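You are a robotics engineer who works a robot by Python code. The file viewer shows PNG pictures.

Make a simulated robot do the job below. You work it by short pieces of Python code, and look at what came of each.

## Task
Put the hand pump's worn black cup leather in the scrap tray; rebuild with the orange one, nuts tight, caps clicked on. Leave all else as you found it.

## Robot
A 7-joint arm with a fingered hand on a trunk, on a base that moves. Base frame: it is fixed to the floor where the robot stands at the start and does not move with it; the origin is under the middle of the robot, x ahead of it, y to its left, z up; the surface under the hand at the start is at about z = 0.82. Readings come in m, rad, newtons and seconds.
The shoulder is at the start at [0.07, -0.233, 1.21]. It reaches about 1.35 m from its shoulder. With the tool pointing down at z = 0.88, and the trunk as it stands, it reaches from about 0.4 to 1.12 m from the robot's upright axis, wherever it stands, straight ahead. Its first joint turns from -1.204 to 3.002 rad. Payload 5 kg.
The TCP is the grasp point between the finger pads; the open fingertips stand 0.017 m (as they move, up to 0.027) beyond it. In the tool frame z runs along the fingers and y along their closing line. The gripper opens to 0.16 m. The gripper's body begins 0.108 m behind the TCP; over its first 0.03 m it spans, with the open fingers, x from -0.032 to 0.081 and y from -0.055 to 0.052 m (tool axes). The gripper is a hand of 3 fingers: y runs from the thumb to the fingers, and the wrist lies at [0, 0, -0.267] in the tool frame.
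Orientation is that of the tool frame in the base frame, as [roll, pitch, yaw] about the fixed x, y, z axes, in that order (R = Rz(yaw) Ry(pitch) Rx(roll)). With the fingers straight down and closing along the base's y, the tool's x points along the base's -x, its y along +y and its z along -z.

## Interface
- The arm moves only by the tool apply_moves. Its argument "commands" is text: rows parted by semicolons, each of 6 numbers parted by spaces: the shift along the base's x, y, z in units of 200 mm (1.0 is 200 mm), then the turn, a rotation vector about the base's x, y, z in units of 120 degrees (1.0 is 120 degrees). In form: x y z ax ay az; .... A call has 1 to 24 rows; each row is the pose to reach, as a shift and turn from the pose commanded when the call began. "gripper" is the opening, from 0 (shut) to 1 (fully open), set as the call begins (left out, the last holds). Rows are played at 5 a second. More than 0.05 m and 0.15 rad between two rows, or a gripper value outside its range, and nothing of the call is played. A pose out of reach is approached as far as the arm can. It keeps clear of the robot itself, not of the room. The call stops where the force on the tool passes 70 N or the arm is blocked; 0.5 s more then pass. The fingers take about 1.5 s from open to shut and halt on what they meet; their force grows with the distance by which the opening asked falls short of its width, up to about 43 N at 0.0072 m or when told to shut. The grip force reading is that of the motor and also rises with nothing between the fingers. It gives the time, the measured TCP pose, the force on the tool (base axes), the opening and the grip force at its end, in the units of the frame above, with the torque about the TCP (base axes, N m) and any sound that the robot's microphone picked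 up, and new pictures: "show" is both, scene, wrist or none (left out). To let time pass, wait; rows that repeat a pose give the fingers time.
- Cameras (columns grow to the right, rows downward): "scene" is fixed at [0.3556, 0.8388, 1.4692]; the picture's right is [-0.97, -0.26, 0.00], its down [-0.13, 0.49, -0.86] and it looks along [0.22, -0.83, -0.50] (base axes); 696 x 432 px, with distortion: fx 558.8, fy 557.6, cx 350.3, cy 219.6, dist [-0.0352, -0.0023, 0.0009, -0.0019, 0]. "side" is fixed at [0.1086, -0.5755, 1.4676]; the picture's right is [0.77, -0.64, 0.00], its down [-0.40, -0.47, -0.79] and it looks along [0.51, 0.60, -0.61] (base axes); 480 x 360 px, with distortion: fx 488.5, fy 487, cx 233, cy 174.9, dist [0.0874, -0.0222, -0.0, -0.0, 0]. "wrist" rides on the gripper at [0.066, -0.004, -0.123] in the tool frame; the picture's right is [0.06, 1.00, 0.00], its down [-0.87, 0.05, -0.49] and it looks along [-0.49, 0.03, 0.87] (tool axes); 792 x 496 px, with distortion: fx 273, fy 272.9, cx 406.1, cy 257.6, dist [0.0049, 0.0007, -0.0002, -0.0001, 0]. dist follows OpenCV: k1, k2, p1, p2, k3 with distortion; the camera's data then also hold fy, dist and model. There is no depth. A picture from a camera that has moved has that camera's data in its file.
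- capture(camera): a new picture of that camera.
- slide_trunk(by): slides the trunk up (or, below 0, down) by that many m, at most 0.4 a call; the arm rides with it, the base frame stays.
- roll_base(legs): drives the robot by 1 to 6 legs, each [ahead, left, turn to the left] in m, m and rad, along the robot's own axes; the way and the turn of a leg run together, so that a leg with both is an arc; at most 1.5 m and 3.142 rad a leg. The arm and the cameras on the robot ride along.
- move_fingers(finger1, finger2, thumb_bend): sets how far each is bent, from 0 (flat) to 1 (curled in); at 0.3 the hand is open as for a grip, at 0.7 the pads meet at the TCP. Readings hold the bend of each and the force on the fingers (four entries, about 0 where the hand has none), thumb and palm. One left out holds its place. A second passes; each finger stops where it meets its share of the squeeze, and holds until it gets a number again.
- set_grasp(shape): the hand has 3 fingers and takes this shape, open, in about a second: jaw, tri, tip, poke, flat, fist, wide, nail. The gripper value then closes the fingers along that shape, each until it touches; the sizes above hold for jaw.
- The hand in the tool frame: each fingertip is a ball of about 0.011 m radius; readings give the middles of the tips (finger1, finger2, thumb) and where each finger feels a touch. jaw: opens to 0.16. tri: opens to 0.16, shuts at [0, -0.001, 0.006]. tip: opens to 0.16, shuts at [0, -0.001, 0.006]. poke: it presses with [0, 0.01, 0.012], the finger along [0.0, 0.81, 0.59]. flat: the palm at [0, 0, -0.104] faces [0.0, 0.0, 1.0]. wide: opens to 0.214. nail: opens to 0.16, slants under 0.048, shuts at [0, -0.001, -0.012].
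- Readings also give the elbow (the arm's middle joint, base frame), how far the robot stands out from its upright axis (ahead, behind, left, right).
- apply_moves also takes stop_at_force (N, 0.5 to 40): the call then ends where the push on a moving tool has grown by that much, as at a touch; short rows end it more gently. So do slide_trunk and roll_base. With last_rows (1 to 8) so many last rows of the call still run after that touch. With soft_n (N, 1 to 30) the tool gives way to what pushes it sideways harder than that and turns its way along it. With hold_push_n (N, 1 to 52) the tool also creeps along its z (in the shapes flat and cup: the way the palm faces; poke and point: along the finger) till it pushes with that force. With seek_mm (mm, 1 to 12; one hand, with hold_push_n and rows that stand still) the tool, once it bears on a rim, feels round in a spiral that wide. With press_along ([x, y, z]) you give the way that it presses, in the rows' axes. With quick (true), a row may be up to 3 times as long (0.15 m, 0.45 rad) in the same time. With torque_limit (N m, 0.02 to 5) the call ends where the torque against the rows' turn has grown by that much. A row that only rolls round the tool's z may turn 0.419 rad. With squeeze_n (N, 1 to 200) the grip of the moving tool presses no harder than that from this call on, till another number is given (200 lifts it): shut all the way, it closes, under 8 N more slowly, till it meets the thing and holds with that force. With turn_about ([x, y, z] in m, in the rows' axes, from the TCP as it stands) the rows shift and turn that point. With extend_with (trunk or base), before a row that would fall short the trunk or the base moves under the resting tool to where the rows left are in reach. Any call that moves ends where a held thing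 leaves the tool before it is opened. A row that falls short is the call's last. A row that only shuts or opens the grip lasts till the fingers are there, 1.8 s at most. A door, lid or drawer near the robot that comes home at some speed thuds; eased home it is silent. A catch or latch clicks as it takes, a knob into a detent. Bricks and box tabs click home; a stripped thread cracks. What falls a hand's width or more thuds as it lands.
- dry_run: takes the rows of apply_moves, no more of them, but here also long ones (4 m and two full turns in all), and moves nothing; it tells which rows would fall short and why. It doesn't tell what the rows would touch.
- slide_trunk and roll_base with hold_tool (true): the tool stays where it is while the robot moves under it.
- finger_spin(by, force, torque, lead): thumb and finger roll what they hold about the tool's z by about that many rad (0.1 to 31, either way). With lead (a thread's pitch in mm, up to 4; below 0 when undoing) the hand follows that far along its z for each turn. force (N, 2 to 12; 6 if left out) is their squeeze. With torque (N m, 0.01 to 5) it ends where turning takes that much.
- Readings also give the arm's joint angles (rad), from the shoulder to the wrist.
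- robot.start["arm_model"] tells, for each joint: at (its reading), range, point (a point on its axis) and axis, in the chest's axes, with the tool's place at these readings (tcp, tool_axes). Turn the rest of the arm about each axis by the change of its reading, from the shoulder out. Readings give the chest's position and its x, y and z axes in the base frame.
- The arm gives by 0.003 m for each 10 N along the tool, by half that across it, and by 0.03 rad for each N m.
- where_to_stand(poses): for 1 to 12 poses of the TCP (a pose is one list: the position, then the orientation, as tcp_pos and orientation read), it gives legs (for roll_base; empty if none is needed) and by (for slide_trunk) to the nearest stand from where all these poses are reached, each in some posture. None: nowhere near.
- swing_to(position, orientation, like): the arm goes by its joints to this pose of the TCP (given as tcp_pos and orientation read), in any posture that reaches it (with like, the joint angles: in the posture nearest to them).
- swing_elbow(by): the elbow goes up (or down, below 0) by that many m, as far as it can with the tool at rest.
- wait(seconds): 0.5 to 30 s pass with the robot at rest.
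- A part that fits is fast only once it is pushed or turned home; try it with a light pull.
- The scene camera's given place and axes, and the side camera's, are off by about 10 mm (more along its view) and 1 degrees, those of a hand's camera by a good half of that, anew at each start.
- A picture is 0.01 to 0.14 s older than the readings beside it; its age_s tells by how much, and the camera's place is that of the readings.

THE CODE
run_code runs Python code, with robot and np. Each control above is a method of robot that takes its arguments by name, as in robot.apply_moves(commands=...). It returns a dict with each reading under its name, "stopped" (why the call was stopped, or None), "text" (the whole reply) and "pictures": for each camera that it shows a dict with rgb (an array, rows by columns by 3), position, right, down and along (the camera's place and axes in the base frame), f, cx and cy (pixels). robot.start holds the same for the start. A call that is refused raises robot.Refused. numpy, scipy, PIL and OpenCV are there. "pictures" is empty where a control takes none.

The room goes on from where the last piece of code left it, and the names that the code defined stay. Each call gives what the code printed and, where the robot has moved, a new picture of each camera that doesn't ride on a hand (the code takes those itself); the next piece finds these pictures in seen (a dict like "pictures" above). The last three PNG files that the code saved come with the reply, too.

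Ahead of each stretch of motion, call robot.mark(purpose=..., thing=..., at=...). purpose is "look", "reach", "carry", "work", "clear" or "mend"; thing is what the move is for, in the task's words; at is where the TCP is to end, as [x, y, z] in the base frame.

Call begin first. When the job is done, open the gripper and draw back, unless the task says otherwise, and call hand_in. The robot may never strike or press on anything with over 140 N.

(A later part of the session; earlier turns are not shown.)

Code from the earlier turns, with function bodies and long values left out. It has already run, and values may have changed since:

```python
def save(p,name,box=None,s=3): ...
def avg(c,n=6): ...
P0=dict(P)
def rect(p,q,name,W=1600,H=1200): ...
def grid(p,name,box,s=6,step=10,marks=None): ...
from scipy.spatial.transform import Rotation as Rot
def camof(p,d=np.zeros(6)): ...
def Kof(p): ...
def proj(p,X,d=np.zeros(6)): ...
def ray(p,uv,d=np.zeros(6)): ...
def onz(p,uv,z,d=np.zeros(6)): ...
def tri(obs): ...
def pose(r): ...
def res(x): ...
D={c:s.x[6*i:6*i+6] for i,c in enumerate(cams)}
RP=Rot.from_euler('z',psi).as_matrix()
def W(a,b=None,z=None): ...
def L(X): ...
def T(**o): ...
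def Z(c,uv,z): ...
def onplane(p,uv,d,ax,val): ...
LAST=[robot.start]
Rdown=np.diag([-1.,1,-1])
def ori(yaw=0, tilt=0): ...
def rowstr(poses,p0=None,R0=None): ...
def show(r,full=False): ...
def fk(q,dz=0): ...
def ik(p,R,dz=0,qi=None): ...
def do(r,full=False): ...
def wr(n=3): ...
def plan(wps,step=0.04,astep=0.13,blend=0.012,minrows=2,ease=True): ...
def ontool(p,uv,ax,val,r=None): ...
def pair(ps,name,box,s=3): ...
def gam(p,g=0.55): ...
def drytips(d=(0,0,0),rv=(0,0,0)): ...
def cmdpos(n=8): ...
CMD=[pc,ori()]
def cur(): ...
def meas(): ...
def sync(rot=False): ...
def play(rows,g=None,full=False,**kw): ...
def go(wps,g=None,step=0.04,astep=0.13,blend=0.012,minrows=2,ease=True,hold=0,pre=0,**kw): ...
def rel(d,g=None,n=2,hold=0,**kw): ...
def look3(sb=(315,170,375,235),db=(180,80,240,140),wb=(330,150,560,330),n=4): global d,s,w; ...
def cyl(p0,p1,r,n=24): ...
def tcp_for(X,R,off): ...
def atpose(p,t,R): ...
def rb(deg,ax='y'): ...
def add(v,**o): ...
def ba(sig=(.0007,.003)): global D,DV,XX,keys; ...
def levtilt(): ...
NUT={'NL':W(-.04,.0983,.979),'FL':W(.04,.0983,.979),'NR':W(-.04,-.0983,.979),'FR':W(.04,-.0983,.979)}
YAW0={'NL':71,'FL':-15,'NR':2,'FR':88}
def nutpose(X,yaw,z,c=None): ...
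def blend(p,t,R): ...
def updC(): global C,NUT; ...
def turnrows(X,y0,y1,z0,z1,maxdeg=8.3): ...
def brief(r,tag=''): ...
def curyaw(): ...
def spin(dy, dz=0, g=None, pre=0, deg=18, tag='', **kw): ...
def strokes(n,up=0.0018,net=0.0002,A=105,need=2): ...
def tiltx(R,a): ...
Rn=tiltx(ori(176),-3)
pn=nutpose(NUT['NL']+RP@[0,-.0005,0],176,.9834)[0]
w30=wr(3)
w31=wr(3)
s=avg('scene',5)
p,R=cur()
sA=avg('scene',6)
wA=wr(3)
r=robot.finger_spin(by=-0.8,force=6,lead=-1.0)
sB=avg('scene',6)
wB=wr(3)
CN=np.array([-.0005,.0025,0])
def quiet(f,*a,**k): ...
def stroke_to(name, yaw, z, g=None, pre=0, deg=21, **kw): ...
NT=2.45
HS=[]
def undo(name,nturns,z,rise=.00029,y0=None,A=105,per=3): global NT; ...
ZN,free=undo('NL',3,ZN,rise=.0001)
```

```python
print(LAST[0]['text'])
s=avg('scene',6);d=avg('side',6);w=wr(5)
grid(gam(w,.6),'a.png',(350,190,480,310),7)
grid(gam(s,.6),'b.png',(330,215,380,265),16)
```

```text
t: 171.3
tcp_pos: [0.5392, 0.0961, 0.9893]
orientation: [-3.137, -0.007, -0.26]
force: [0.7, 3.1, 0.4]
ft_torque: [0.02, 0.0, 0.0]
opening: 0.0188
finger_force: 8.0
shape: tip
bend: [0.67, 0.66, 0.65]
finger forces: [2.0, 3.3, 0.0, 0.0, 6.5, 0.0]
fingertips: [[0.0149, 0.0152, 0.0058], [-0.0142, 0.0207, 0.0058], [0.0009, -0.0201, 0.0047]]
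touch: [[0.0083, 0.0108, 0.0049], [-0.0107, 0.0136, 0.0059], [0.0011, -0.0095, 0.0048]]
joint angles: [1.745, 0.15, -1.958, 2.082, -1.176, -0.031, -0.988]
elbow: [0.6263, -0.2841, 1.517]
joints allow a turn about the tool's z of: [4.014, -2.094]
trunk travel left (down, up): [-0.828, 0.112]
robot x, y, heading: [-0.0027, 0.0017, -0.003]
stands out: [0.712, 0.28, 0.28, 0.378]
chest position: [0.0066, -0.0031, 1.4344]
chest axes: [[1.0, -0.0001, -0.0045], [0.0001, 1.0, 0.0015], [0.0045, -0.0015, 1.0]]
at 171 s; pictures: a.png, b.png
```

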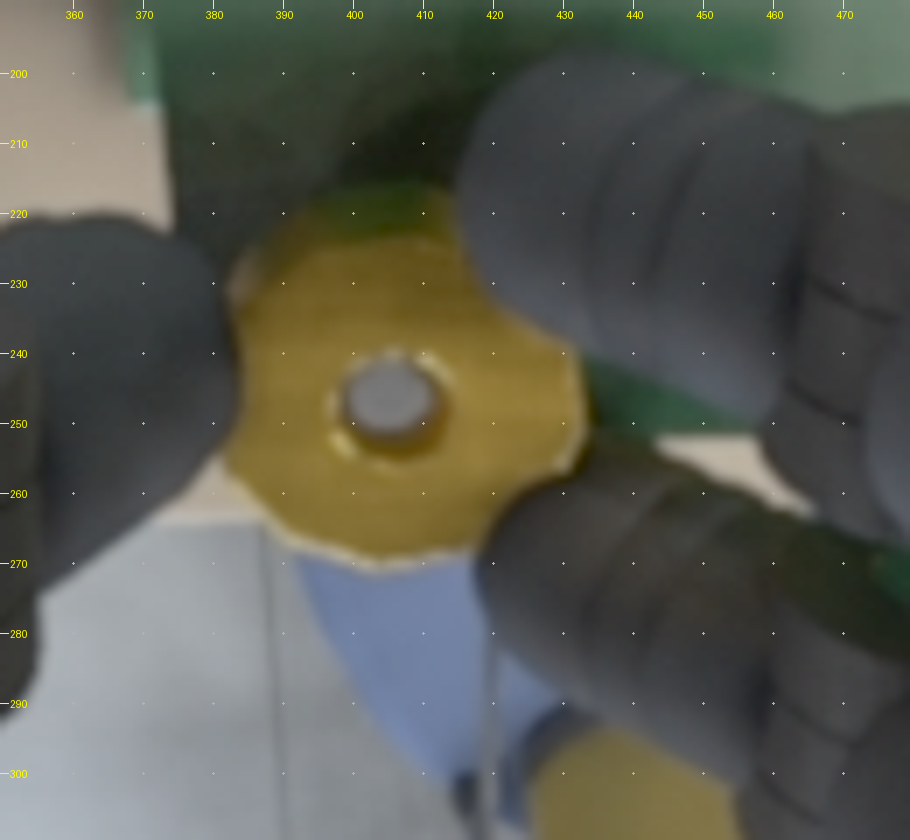

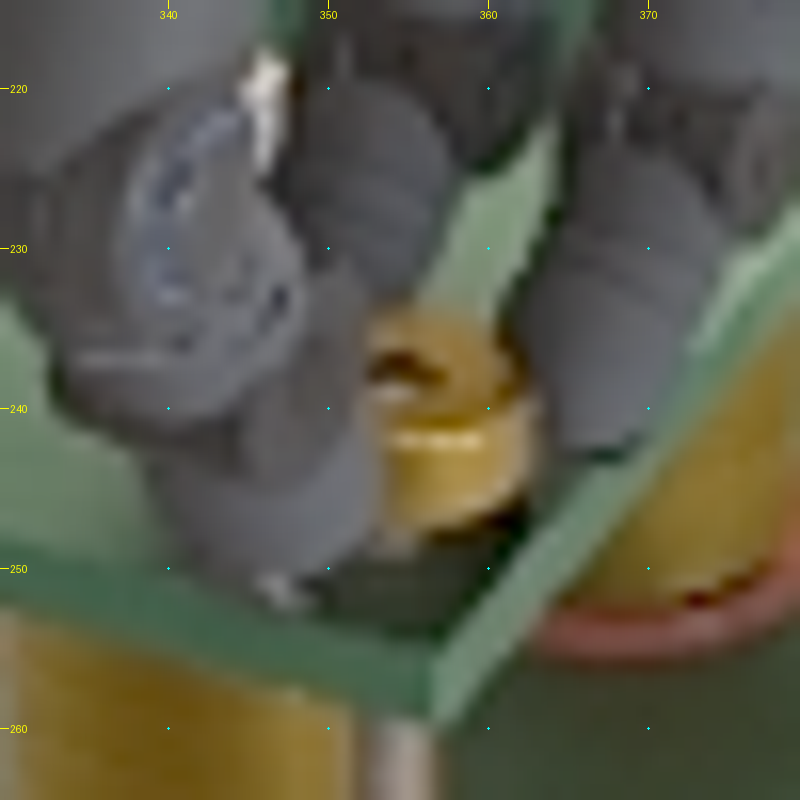

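```python
robot.mark(purpose='reach',thing='near left nut (safer grip for carrying)',at=list(nutpose(NUT['NL'],150,.99)[0]))
r=rel([0,0,-.003],n=1)
p,R=cur()
r=play([(p,R)]*2+plan([nutpose(NUT['NL'],176,1.01),nutpose(NUT['NL'],150,1.05)],step=0.025),g=0.032)
r=do(robot.set_grasp(shape='nail'),True)
r=go([nutpose(NUT['NL'],125,1.015)],g=0.037,step=0.012,hold=2,full=True)
s=avg('scene',6);d=avg('side',6);w=wr(5)
t,R=meas();tp=t+np.array(r['fingertips'])@R.T
grid(gam(w,.6),'a.png',(260,170,560,340),5,marks=proj(w,tp,D['wrist']))
grid(gam(s,.6),'b.png',(295,150,415,265),9,marks=proj(s,tp,D['scene']))
grid(gam(d,.6),'c.png',(135,40,235,140),10,marks=proj(d,tp,D['side']))
```

```text
t 171.9 L [-0.0385  0.1019  0.9878] rpy [ -0.09   0.29 175.85] F [-0.3  2.3  2.8] Tq [ 0.06  0.02 -0.01] open 0.0179 ff 7.7 stop None
    finger forces: [1.8, 3.9, 0.0, 0.0, 5.8, 0.1]
    fingertips: [[0.0148, 0.0174, 0.0066], [-0.0142, 0.0207, 0.0058], [0.0009, -0.0201, 0.0047]]
    touch: [[0.0078, 0.0111, 0.0061], [-0.0098, 0.0134, 0.0056], [0.0009, -0.0112, 0.0037]]
    joints allow a turn about the tool's z of: [4.014, -2.094]
t 174.8 L [-0.0361  0.1014  1.0492] rpy [ -0.15   0.57 149.84] F [0.7 1.2 0.9] Tq [0.01 0.   0.01] open 0.032 ff 0.0 stop None
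    finger forces: [0.0, 0.0, 0.0, 0.0, 0.0, 0.0]
    fingertips: [[0.015, 0.0261, 0.0058], [-0.0148, 0.027, 0.0068], [0.0, -0.0284, 0.0048]]
    joints allow a turn about the tool's z of: [3.491, -2.443]
t 175.7 L [-0.0365  0.1014  1.0493] rpy [ -0.15   0.46 149.84] F [ 0.3 -0.   0. ] Tq [ 0.04  0.02 -0.03] open 0.1595 ff 0.1 stop None
    t: 175.7
    tcp_pos: [0.5405, 0.0954, 1.0493]
    orientation: [-3.139, -0.008, -0.714]
    force: [0.3, -0.1, 0.0]
    ft_torque: [0.04, 0.01, -0.03]
    opening: 0.1595
    finger_force: 0.1
    shape: nail
    bend: [0.3, 0.31, 0.32]
    finger forces: [0.0, 0.1, 0.0, 0.0, 0.0, 0.1]
    fingertips: [[0.0143, 0.0905, 0.0071], [-0.015, 0.0897, 0.0069], [-0.0008, -0.0903, 0.0063]]
    joint angles: [1.799, 0.173, -1.881, 2.114, -1.234, 0.047, -0.511]
    elbow: [0.6179, -0.2948, 1.5527]
    trunk travel left (down, up): [-0.828, 0.112]
    robot x, y, heading: [-0.0027, 0.0017, -0.003]
    stands out: [0.708, 0.28, 0.28, 0.388]
    chest position: [0.0073, -0.0017, 1.4371]
    chest axes: [[1.0, 0.0, -0.0046], [0.0, 1.0, 0.0018], [0.0046, -0.0018, 1.0]]
t 177.5 L [-0.0375  0.0996  1.0162] rpy [  0.03   0.11 125.15] F [-0.6 -0.  -0.9] Tq [ 0.   -0.01  0.01] open 0.0533 ff 0.1 stop None
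    t: 177.5
    tcp_pos: [0.5392, 0.0938, 1.0162]
    orientation: [3.141, -0.002, -1.145]
    force: [-0.6, 0.1, -0.9]
    mean force: [-0.02, -0.06, 0.2]
    ft_torque: [0.0, -0.01, 0.01]
    opening: 0.0533
    finger_force: 0.1
    shape: nail
    bend: [0.64, 0.64, 0.5]
    finger forces: [0.0, 0.1, 0.1, 0.1, 0.0, 0.0]
    fingertips: [[0.0146, 0.0311, -0.0104], [-0.0142, 0.0308, -0.0109], [0.0004, -0.0463, 0.0013]]
    joint angles: [1.777, 0.161, -1.939, 2.094, -1.185, 0.01, -0.094]
    elbow: [0.6212, -0.2877, 1.5415]
    joints allow a turn about the tool's z of: [3.142, -2.967]
    trunk travel left (down, up): [-0.828, 0.112]
    robot x, y, heading: [-0.0027, 0.0017, -0.003]
    stands out: [0.71, 0.28, 0.28, 0.383]
    chest position: [0.0074, -0.0016, 1.4376]
    chest axes: [[1.0, 0.0, -0.0046], [0.0, 1.0, 0.0018], [0.0046, -0.0018, 1.0]]
at 178 s; pictures: scene, side, a.png, b.png, c.png
```

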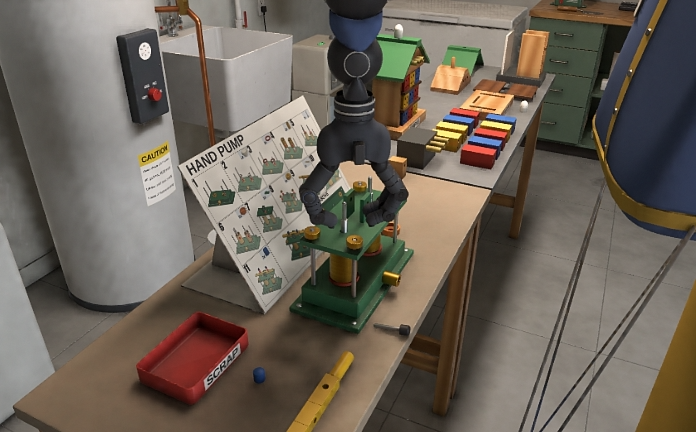

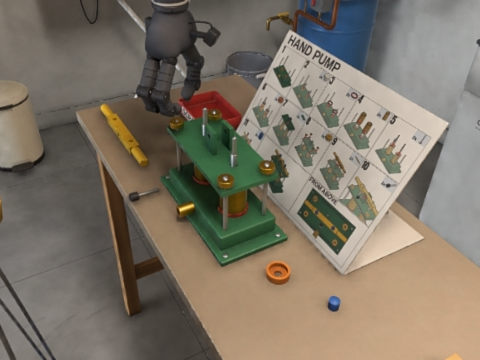

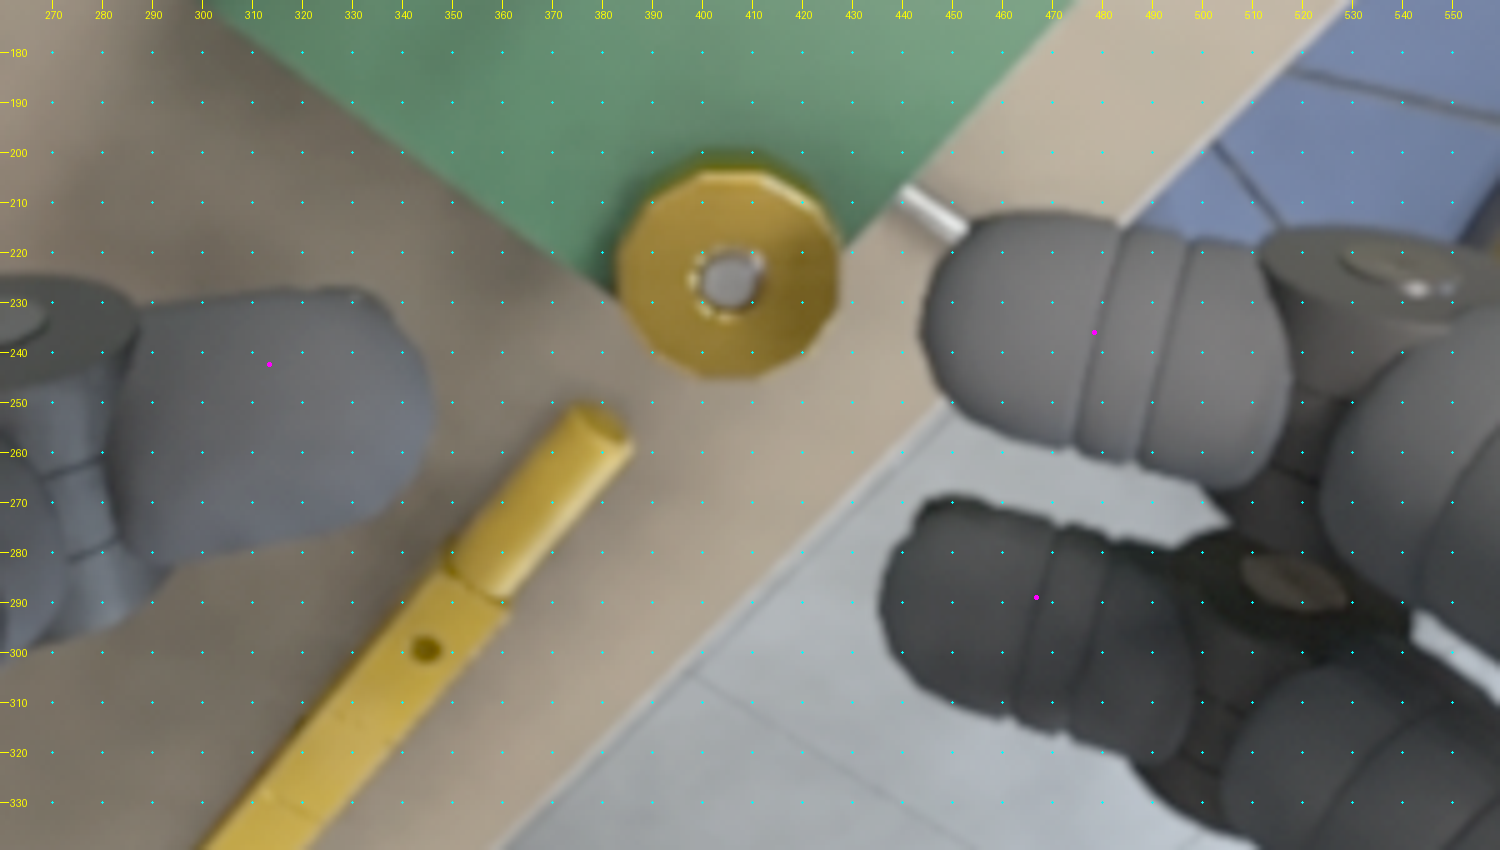

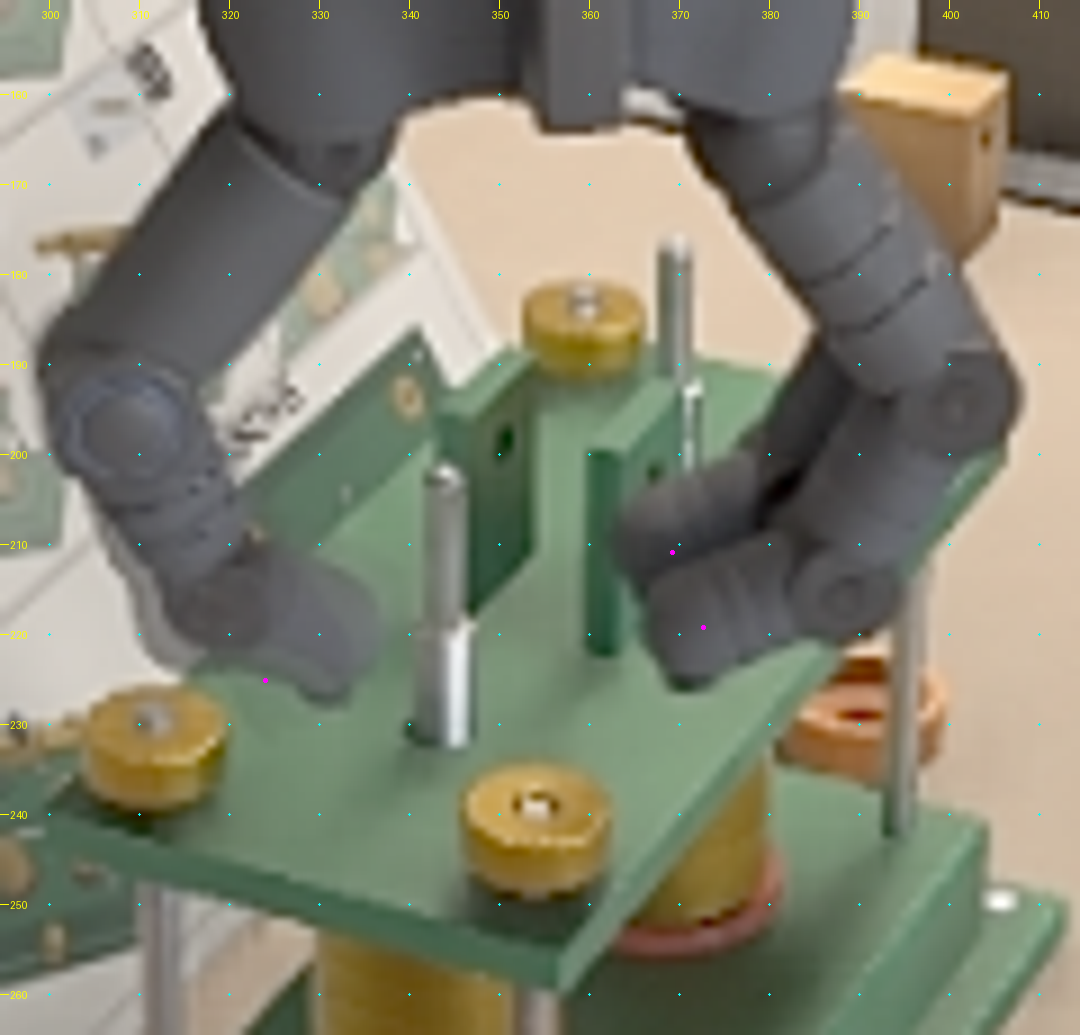

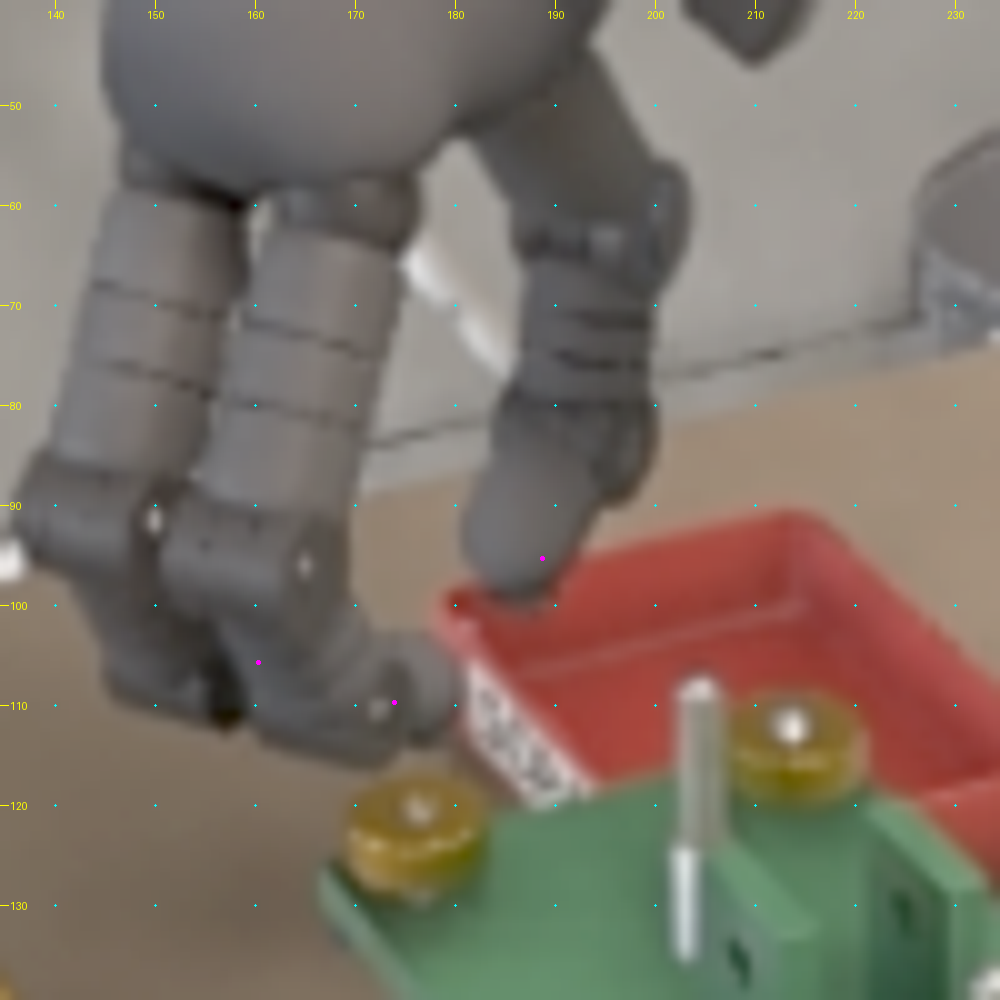

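```python
r=do(robot.wait(seconds=0.5))
s=avg('scene',10);w=wr(6)
t,R=meas();tp=t+np.array(r['fingertips'])@R.T
grid(gam(s,.5),'b.png',(310,195,400,255),16,marks=proj(s,tp,D['scene']))
grid(gam(w,.5),'a.png',(300,190,520,330),6,marks=proj(w,tp,D['wrist']))
```

```text
t 178.7 L [-0.0375  0.0996  1.0162] rpy [  0.03   0.11 125.15] F [ 0.5 -0.6  0.2] Tq [-0.03  0.03  0.03] open 0.0371 ff 0.0 stop None
    mean force: [0.15, 0.03, -0.22]
    finger forces: [0.0, 0.0, 0.0, 0.1, 0.1, 0.1]
    fingertips: [[0.0156, 0.0293, -0.0119], [-0.0145, 0.0285, -0.0111], [-0.0004, -0.0309, -0.0129]]
at 179 s; pictures: scene, side, b.png, a.png
```

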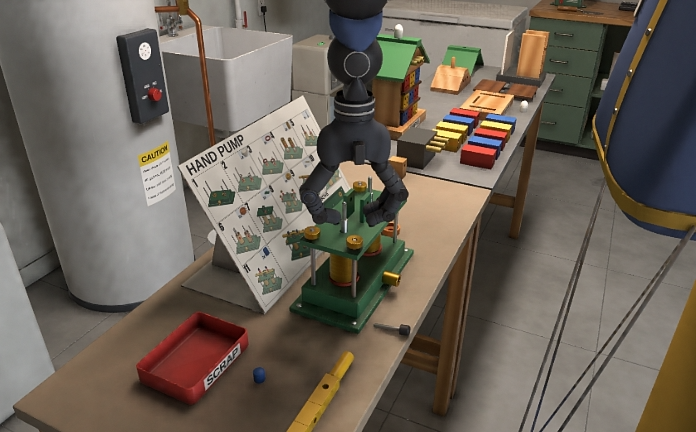

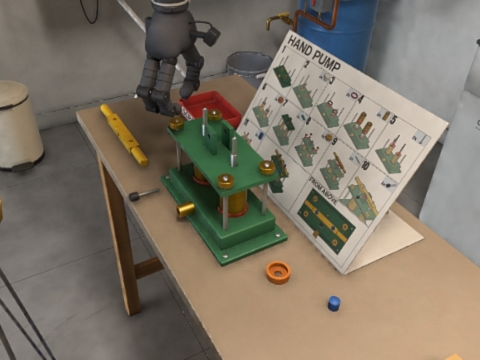

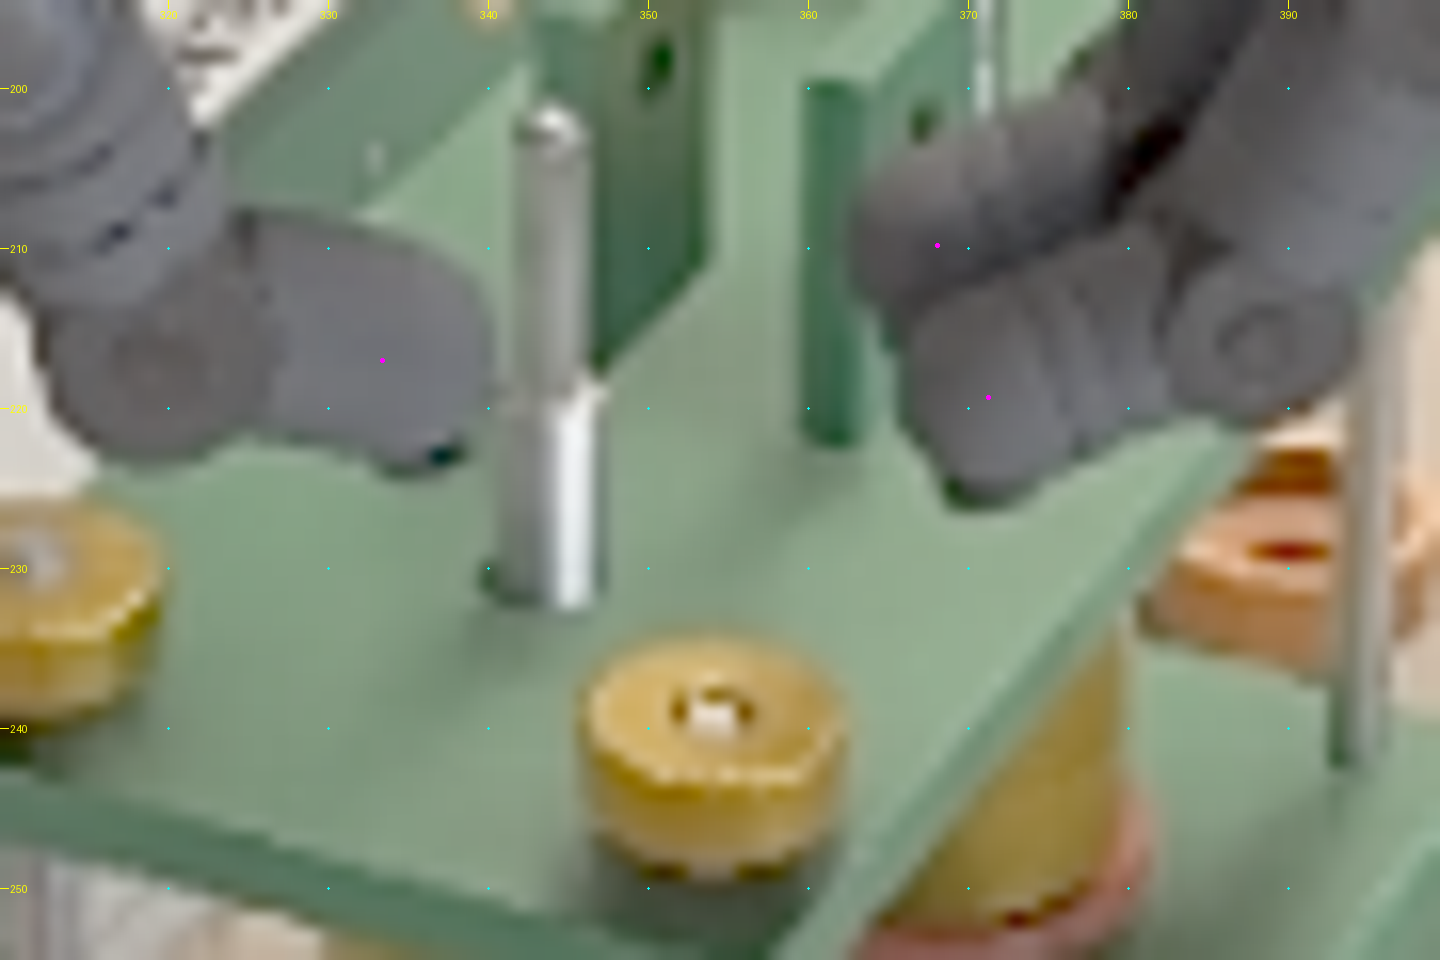

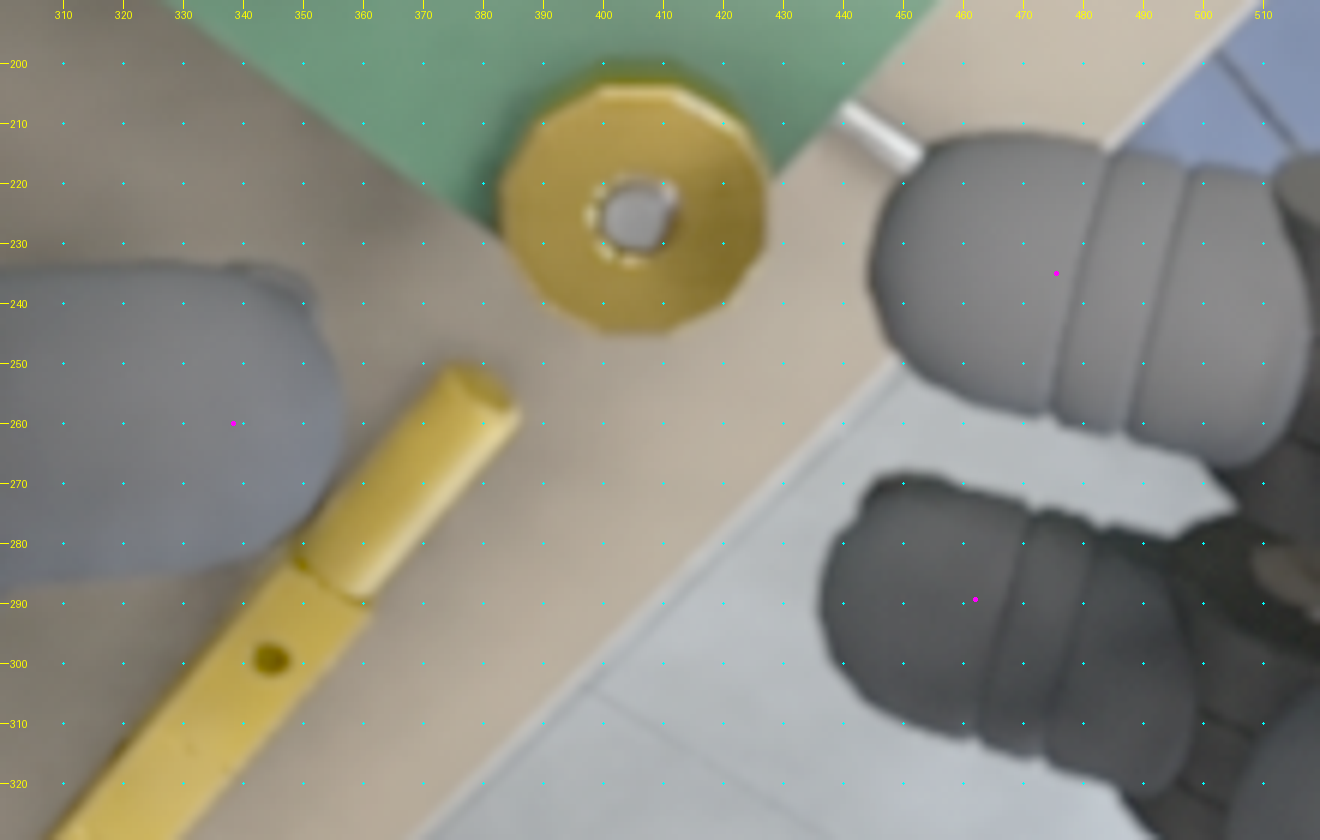

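```python
CN=np.array([0,.0025,0])
r=go([nutpose(NUT['NL'],125,.9705)],step=0.012,stop_at_force=3)
wA=wr(3)
r=rel([0,0,0],g=0.0,n=1,hold=6,squeeze_n=5)
wB=wr(3)
r=rel([0,0,.006],n=2)
wC=wr(3)
r=do(robot.wait(seconds=1.5))
wD=wr(3);s=avg('scene',6)
pair([gam(x,.6) for x in (wA,wB,wC,wD)],'a.png',(355,205,465,315),3.6)
grid(gam(s,.5),'b.png',(310,205,400,265),14)
```

```text
t 181.0 L [-0.0385  0.0986  0.9693] rpy [  0.03   0.11 125.15] F [ 0.7 -1.1  0.8] Tq [-0.    0.02  0.02] open 0.0368 ff 0.1 stop None
    finger forces: [0.0, 0.0, 0.0, 0.0, 0.0, 0.1]
    fingertips: [[0.0156, 0.0293, -0.0119], [-0.0145, 0.0285, -0.0111], [-0.0004, -0.0309, -0.0129]]
    joints allow a turn about the tool's z of: [3.142, -2.967]
t 183.7 L [-0.0377  0.0988  0.9702] rpy [ -0.09   0.11 125.15] F [-1.9 -0.7 -1.2] Tq [ 0.03 -0.01 -0.01] open 0.0169 ff 4.9 stop None
    mean force: [-1.25, -0.16, -0.01]
    finger forces: [1.3, 2.8, 0.1, 0.1, 1.5, 0.1]
    fingertips: [[0.0148, 0.0177, -0.0122], [-0.0154, 0.0179, -0.0117], [0.0002, -0.0222, -0.0145]]
    touch: [[0.0081, 0.0115, -0.0122], [-0.0094, 0.0114, -0.0125], [0.0006, -0.0127, -0.0144]]
    joints allow a turn about the tool's z of: [3.142, -2.967]
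t 184.6 L [-0.0369  0.1001  0.9759] rpy [ -0.15   0.11 124.52] F [-1.2  0.2 -1.3] Tq [ 0.04 -0.05  0.  ] open 0.0153 ff 4.8 stop None
    finger forces: [2.3, 3.1, 0.0, 0.0, 2.0, 0.1]
    fingertips: [[0.0148, 0.0157, -0.012], [-0.0148, 0.0168, -0.0108], [0.0005, -0.0208, -0.0137]]
    touch: [[0.0089, 0.0102, -0.0056], [-0.01, 0.0109, -0.0091], [0.0012, -0.0118, -0.0095]]
    joints allow a turn about the tool's z of: [3.142, -2.967]
t 186.1 L [-0.037   0.1001  0.976 ] rpy [ -0.15   0.11 124.52] F [-2.   0.5 -2. ] Tq [-0.01 -0.02 -0.03] open 0.015 ff 4.9 stop None
    mean force: [-1.06, 0.35, -1.43]
    finger forces: [3.2, 3.3, 0.1, 0.0, 3.0, 0.1]
    fingertips: [[0.0148, 0.0157, -0.012], [-0.0148, 0.0168, -0.0108], [0.0005, -0.0208, -0.0137]]
    touch: [[0.0086, 0.0104, -0.0043], [-0.0099, 0.0115, -0.0097], [0.0008, -0.0117, -0.009]]
at 186 s; pictures: scene, side, a.png, b.png
```

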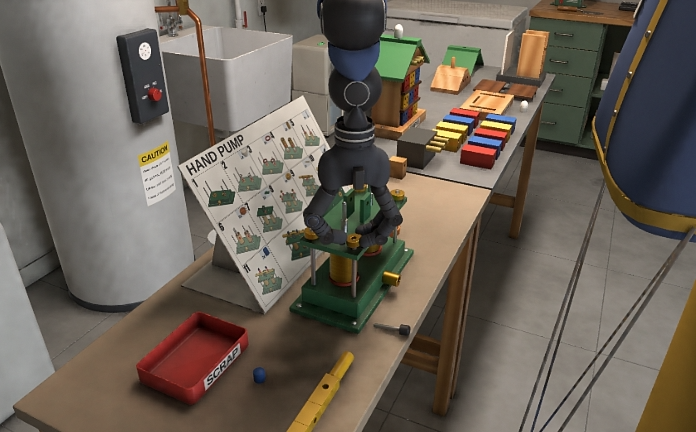

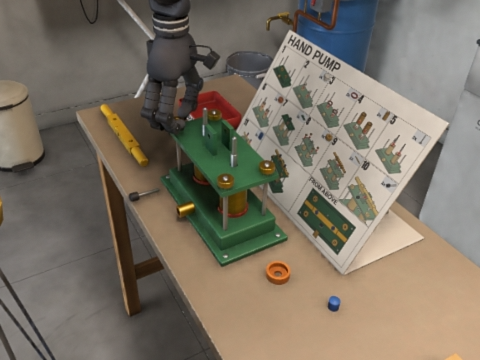

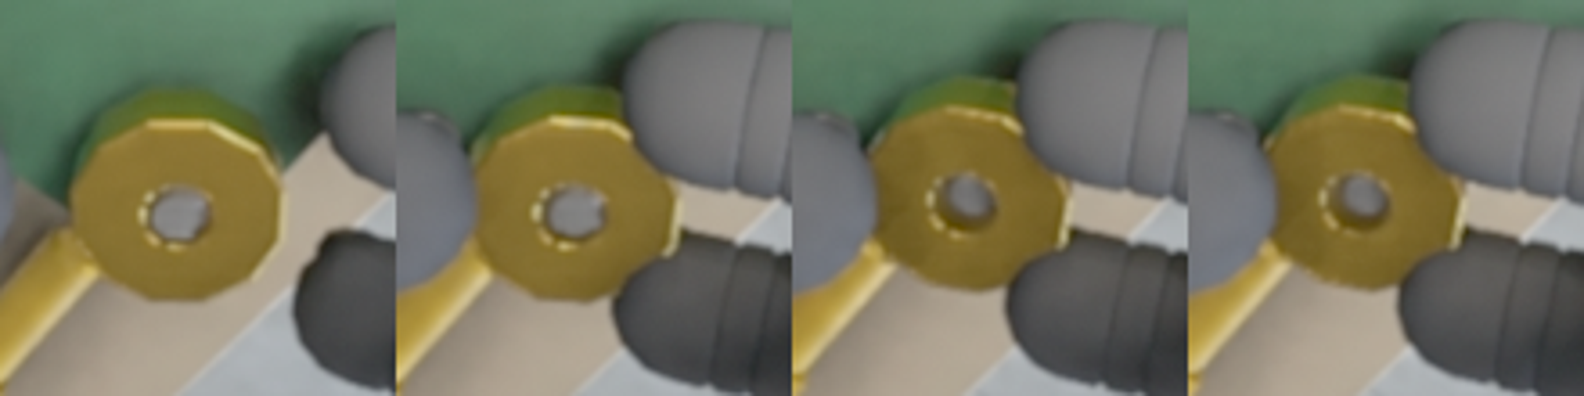

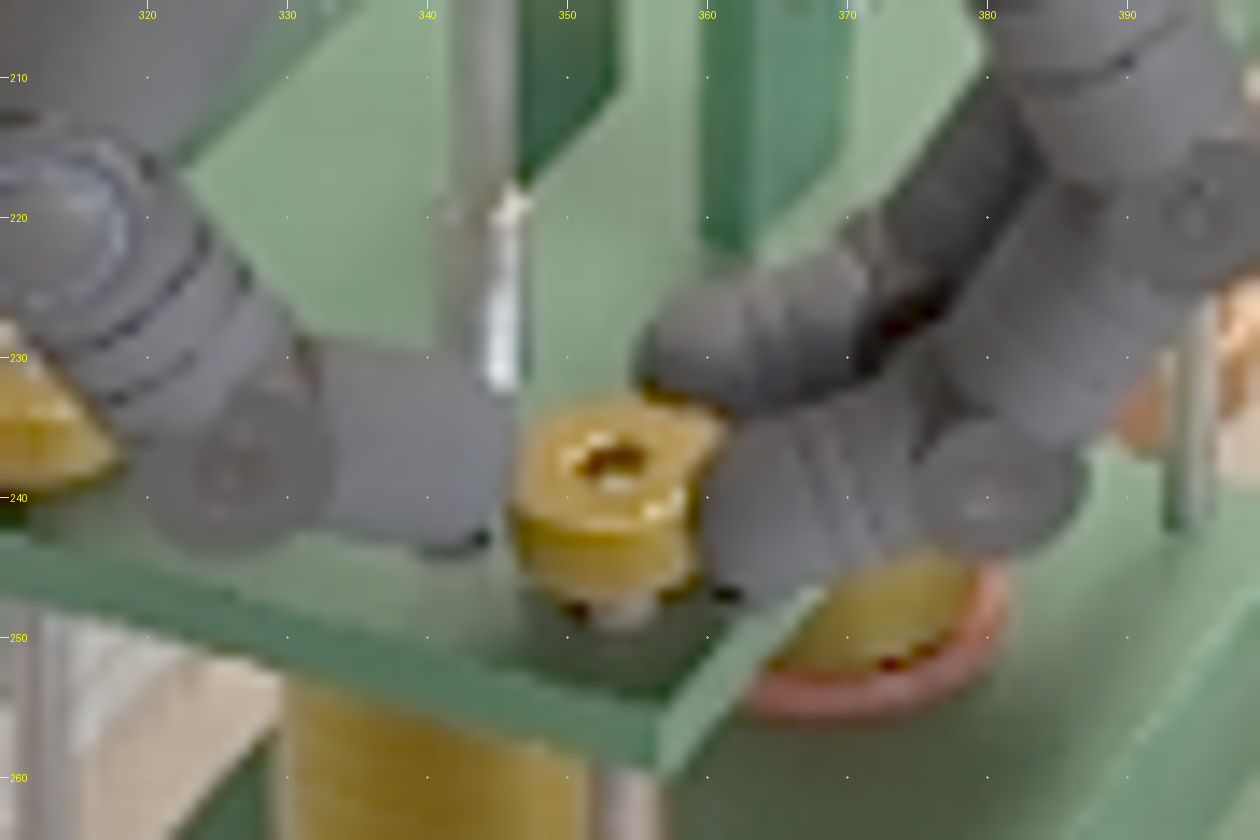

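```python
robot.mark(purpose='work',thing='near left nut (lift off the stud)',at=list(nutpose(NUT['NL'],155,.99)[0]))
r=stroke_to('NL',155,.9805,deg=7);brief(r);print(r['text'].split('touch')[1][:90])
wE=wr(3);s=avg('scene',6)
pair([gam(x,.6) for x in (wD,wE)],'a.png',(355,205,465,315),6)
grid(gam(s,.5),'b.png',(310,205,400,265),14)
```

```text
t 187.4 [-0.0381  0.0995  0.9789] yaw 154.5 F [-1.   1.7 -3.7] Tz 0.0 op 0.0144 ff [3.1, 3.1, 3.3] y [15.7, 15.8, -22.1]  
: [[0.0084, 0.009, -0.0045], [-0.0099, 0.0099, -0.0093], [0.0017, -0.0134, -0.008]]
joint
at 187 s; pictures: scene, side, a.png, b.png
```

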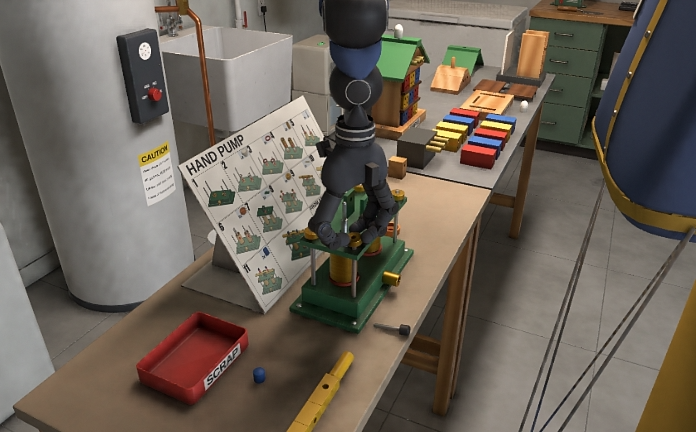

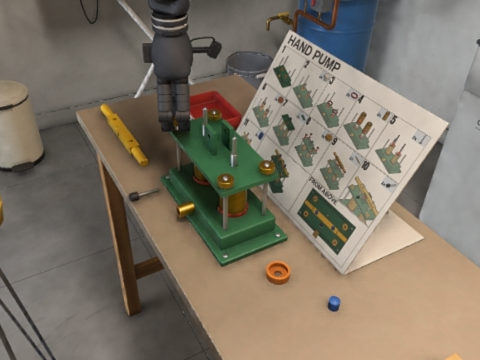

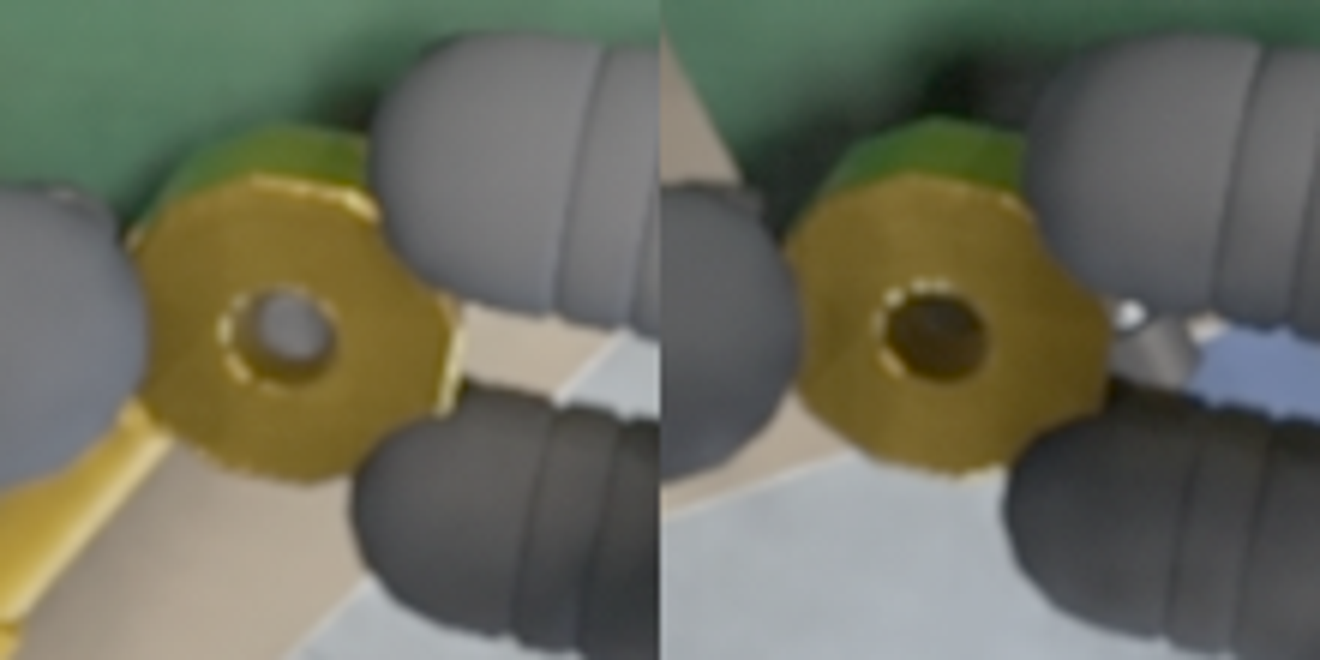

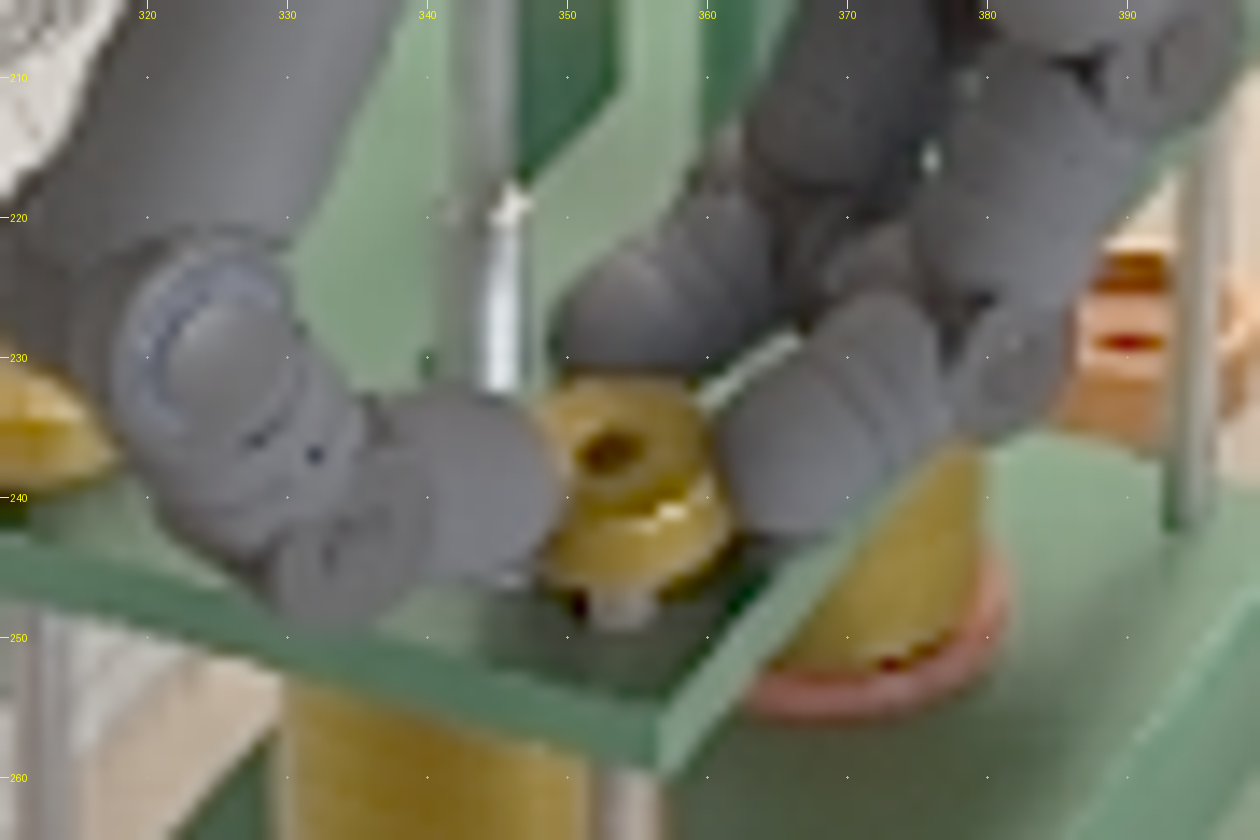

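```python
robot.mark(purpose='mend',thing='near left nut (pinch deeper)',at=list(nutpose(NUT['NL'],155,.968)[0]))
r=go([nutpose(NUT['NL'],155,.9735)],step=0.004)
pn=nutpose(NUT['NL'],155,.9665)[0];Rn=tiltx(ori(155),-3.5)
p,R=cur()
r=play([(p,R)]*2+plan([(pn,Rn)],step=0.003),g=0.030,stop_at_force=3)
wA=wr(3);sA=avg('scene',6)
r=rel([0,0,0],g=0.0,n=1,hold=5,squeeze_n=6)
wB=wr(3);s=avg('scene',6)
pair([gam(x,.6) for x in (wA,wB)],'a.png',(355,205,465,315),6)
pair([gam(x,.5) for x in (sA,s)],'b.png',(320,215,385,265),12)
```

```text
t 188.3 L [-0.0391  0.1011  0.9762] rpy [ -0.44   0.11 154.42] F [-1.3 -0.   8.5] Tq [ 0.05 -0.04  0.04] open 0.0158 ff 4.7 stop None
    finger forces: [2.3, 5.2, 0.0, 0.1, 7.7, 0.0]
    fingertips: [[0.0152, 0.0152, -0.0136], [-0.0154, 0.0155, -0.0116], [0.0001, -0.021, -0.0145]]
    touch: [[0.0093, 0.0097, -0.0122], [-0.0097, 0.011, -0.0105], [0.0005, -0.0131, -0.01]]
    joints allow a turn about the tool's z of: [3.665, -2.443]
t 191.8 L [-0.038   0.1013  0.9659] rpy [  3.47   0.34 154.42] F [ 0.5 -0.5 -0.1] Tq [-0.01  0.01 -0.02] open 0.0304 ff 0.1 stop None
    finger forces: [0.0, 0.1, 0.0, 0.1, 0.1, 0.1]
    fingertips: [[0.0146, 0.0249, -0.0129], [-0.0153, 0.0255, -0.0128], [-0.0001, -0.0277, -0.0144]]
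    joints allow a turn about the tool's z of: [3.665, -2.443]
t 194.0 L [-0.0381  0.1009  0.9657] rpy [  3.3    0.4  154.54] F [-0.8 -2.6  0. ] Tq [-0.04  0.    0.01] open 0.0165 ff 5.8 stop None
    mean force: [-0.73, -1.17, 0.1]
    finger forces: [3.0, 2.9, 0.0, 0.1, 3.3, 0.0]
    fingertips: [[0.0151, 0.0168, -0.011], [-0.015, 0.0201, -0.0107], [-0.0003, -0.0201, -0.0142]]
    touch: [[0.0081, 0.0124, -0.0123], [-0.0098, 0.0132, -0.0114], [0.0013, -0.0097, -0.0125]]
    joints allow a turn about the tool's z of: [3.665, -2.443]
at 194 s; pictures: scene, side, a.png, b.png
```

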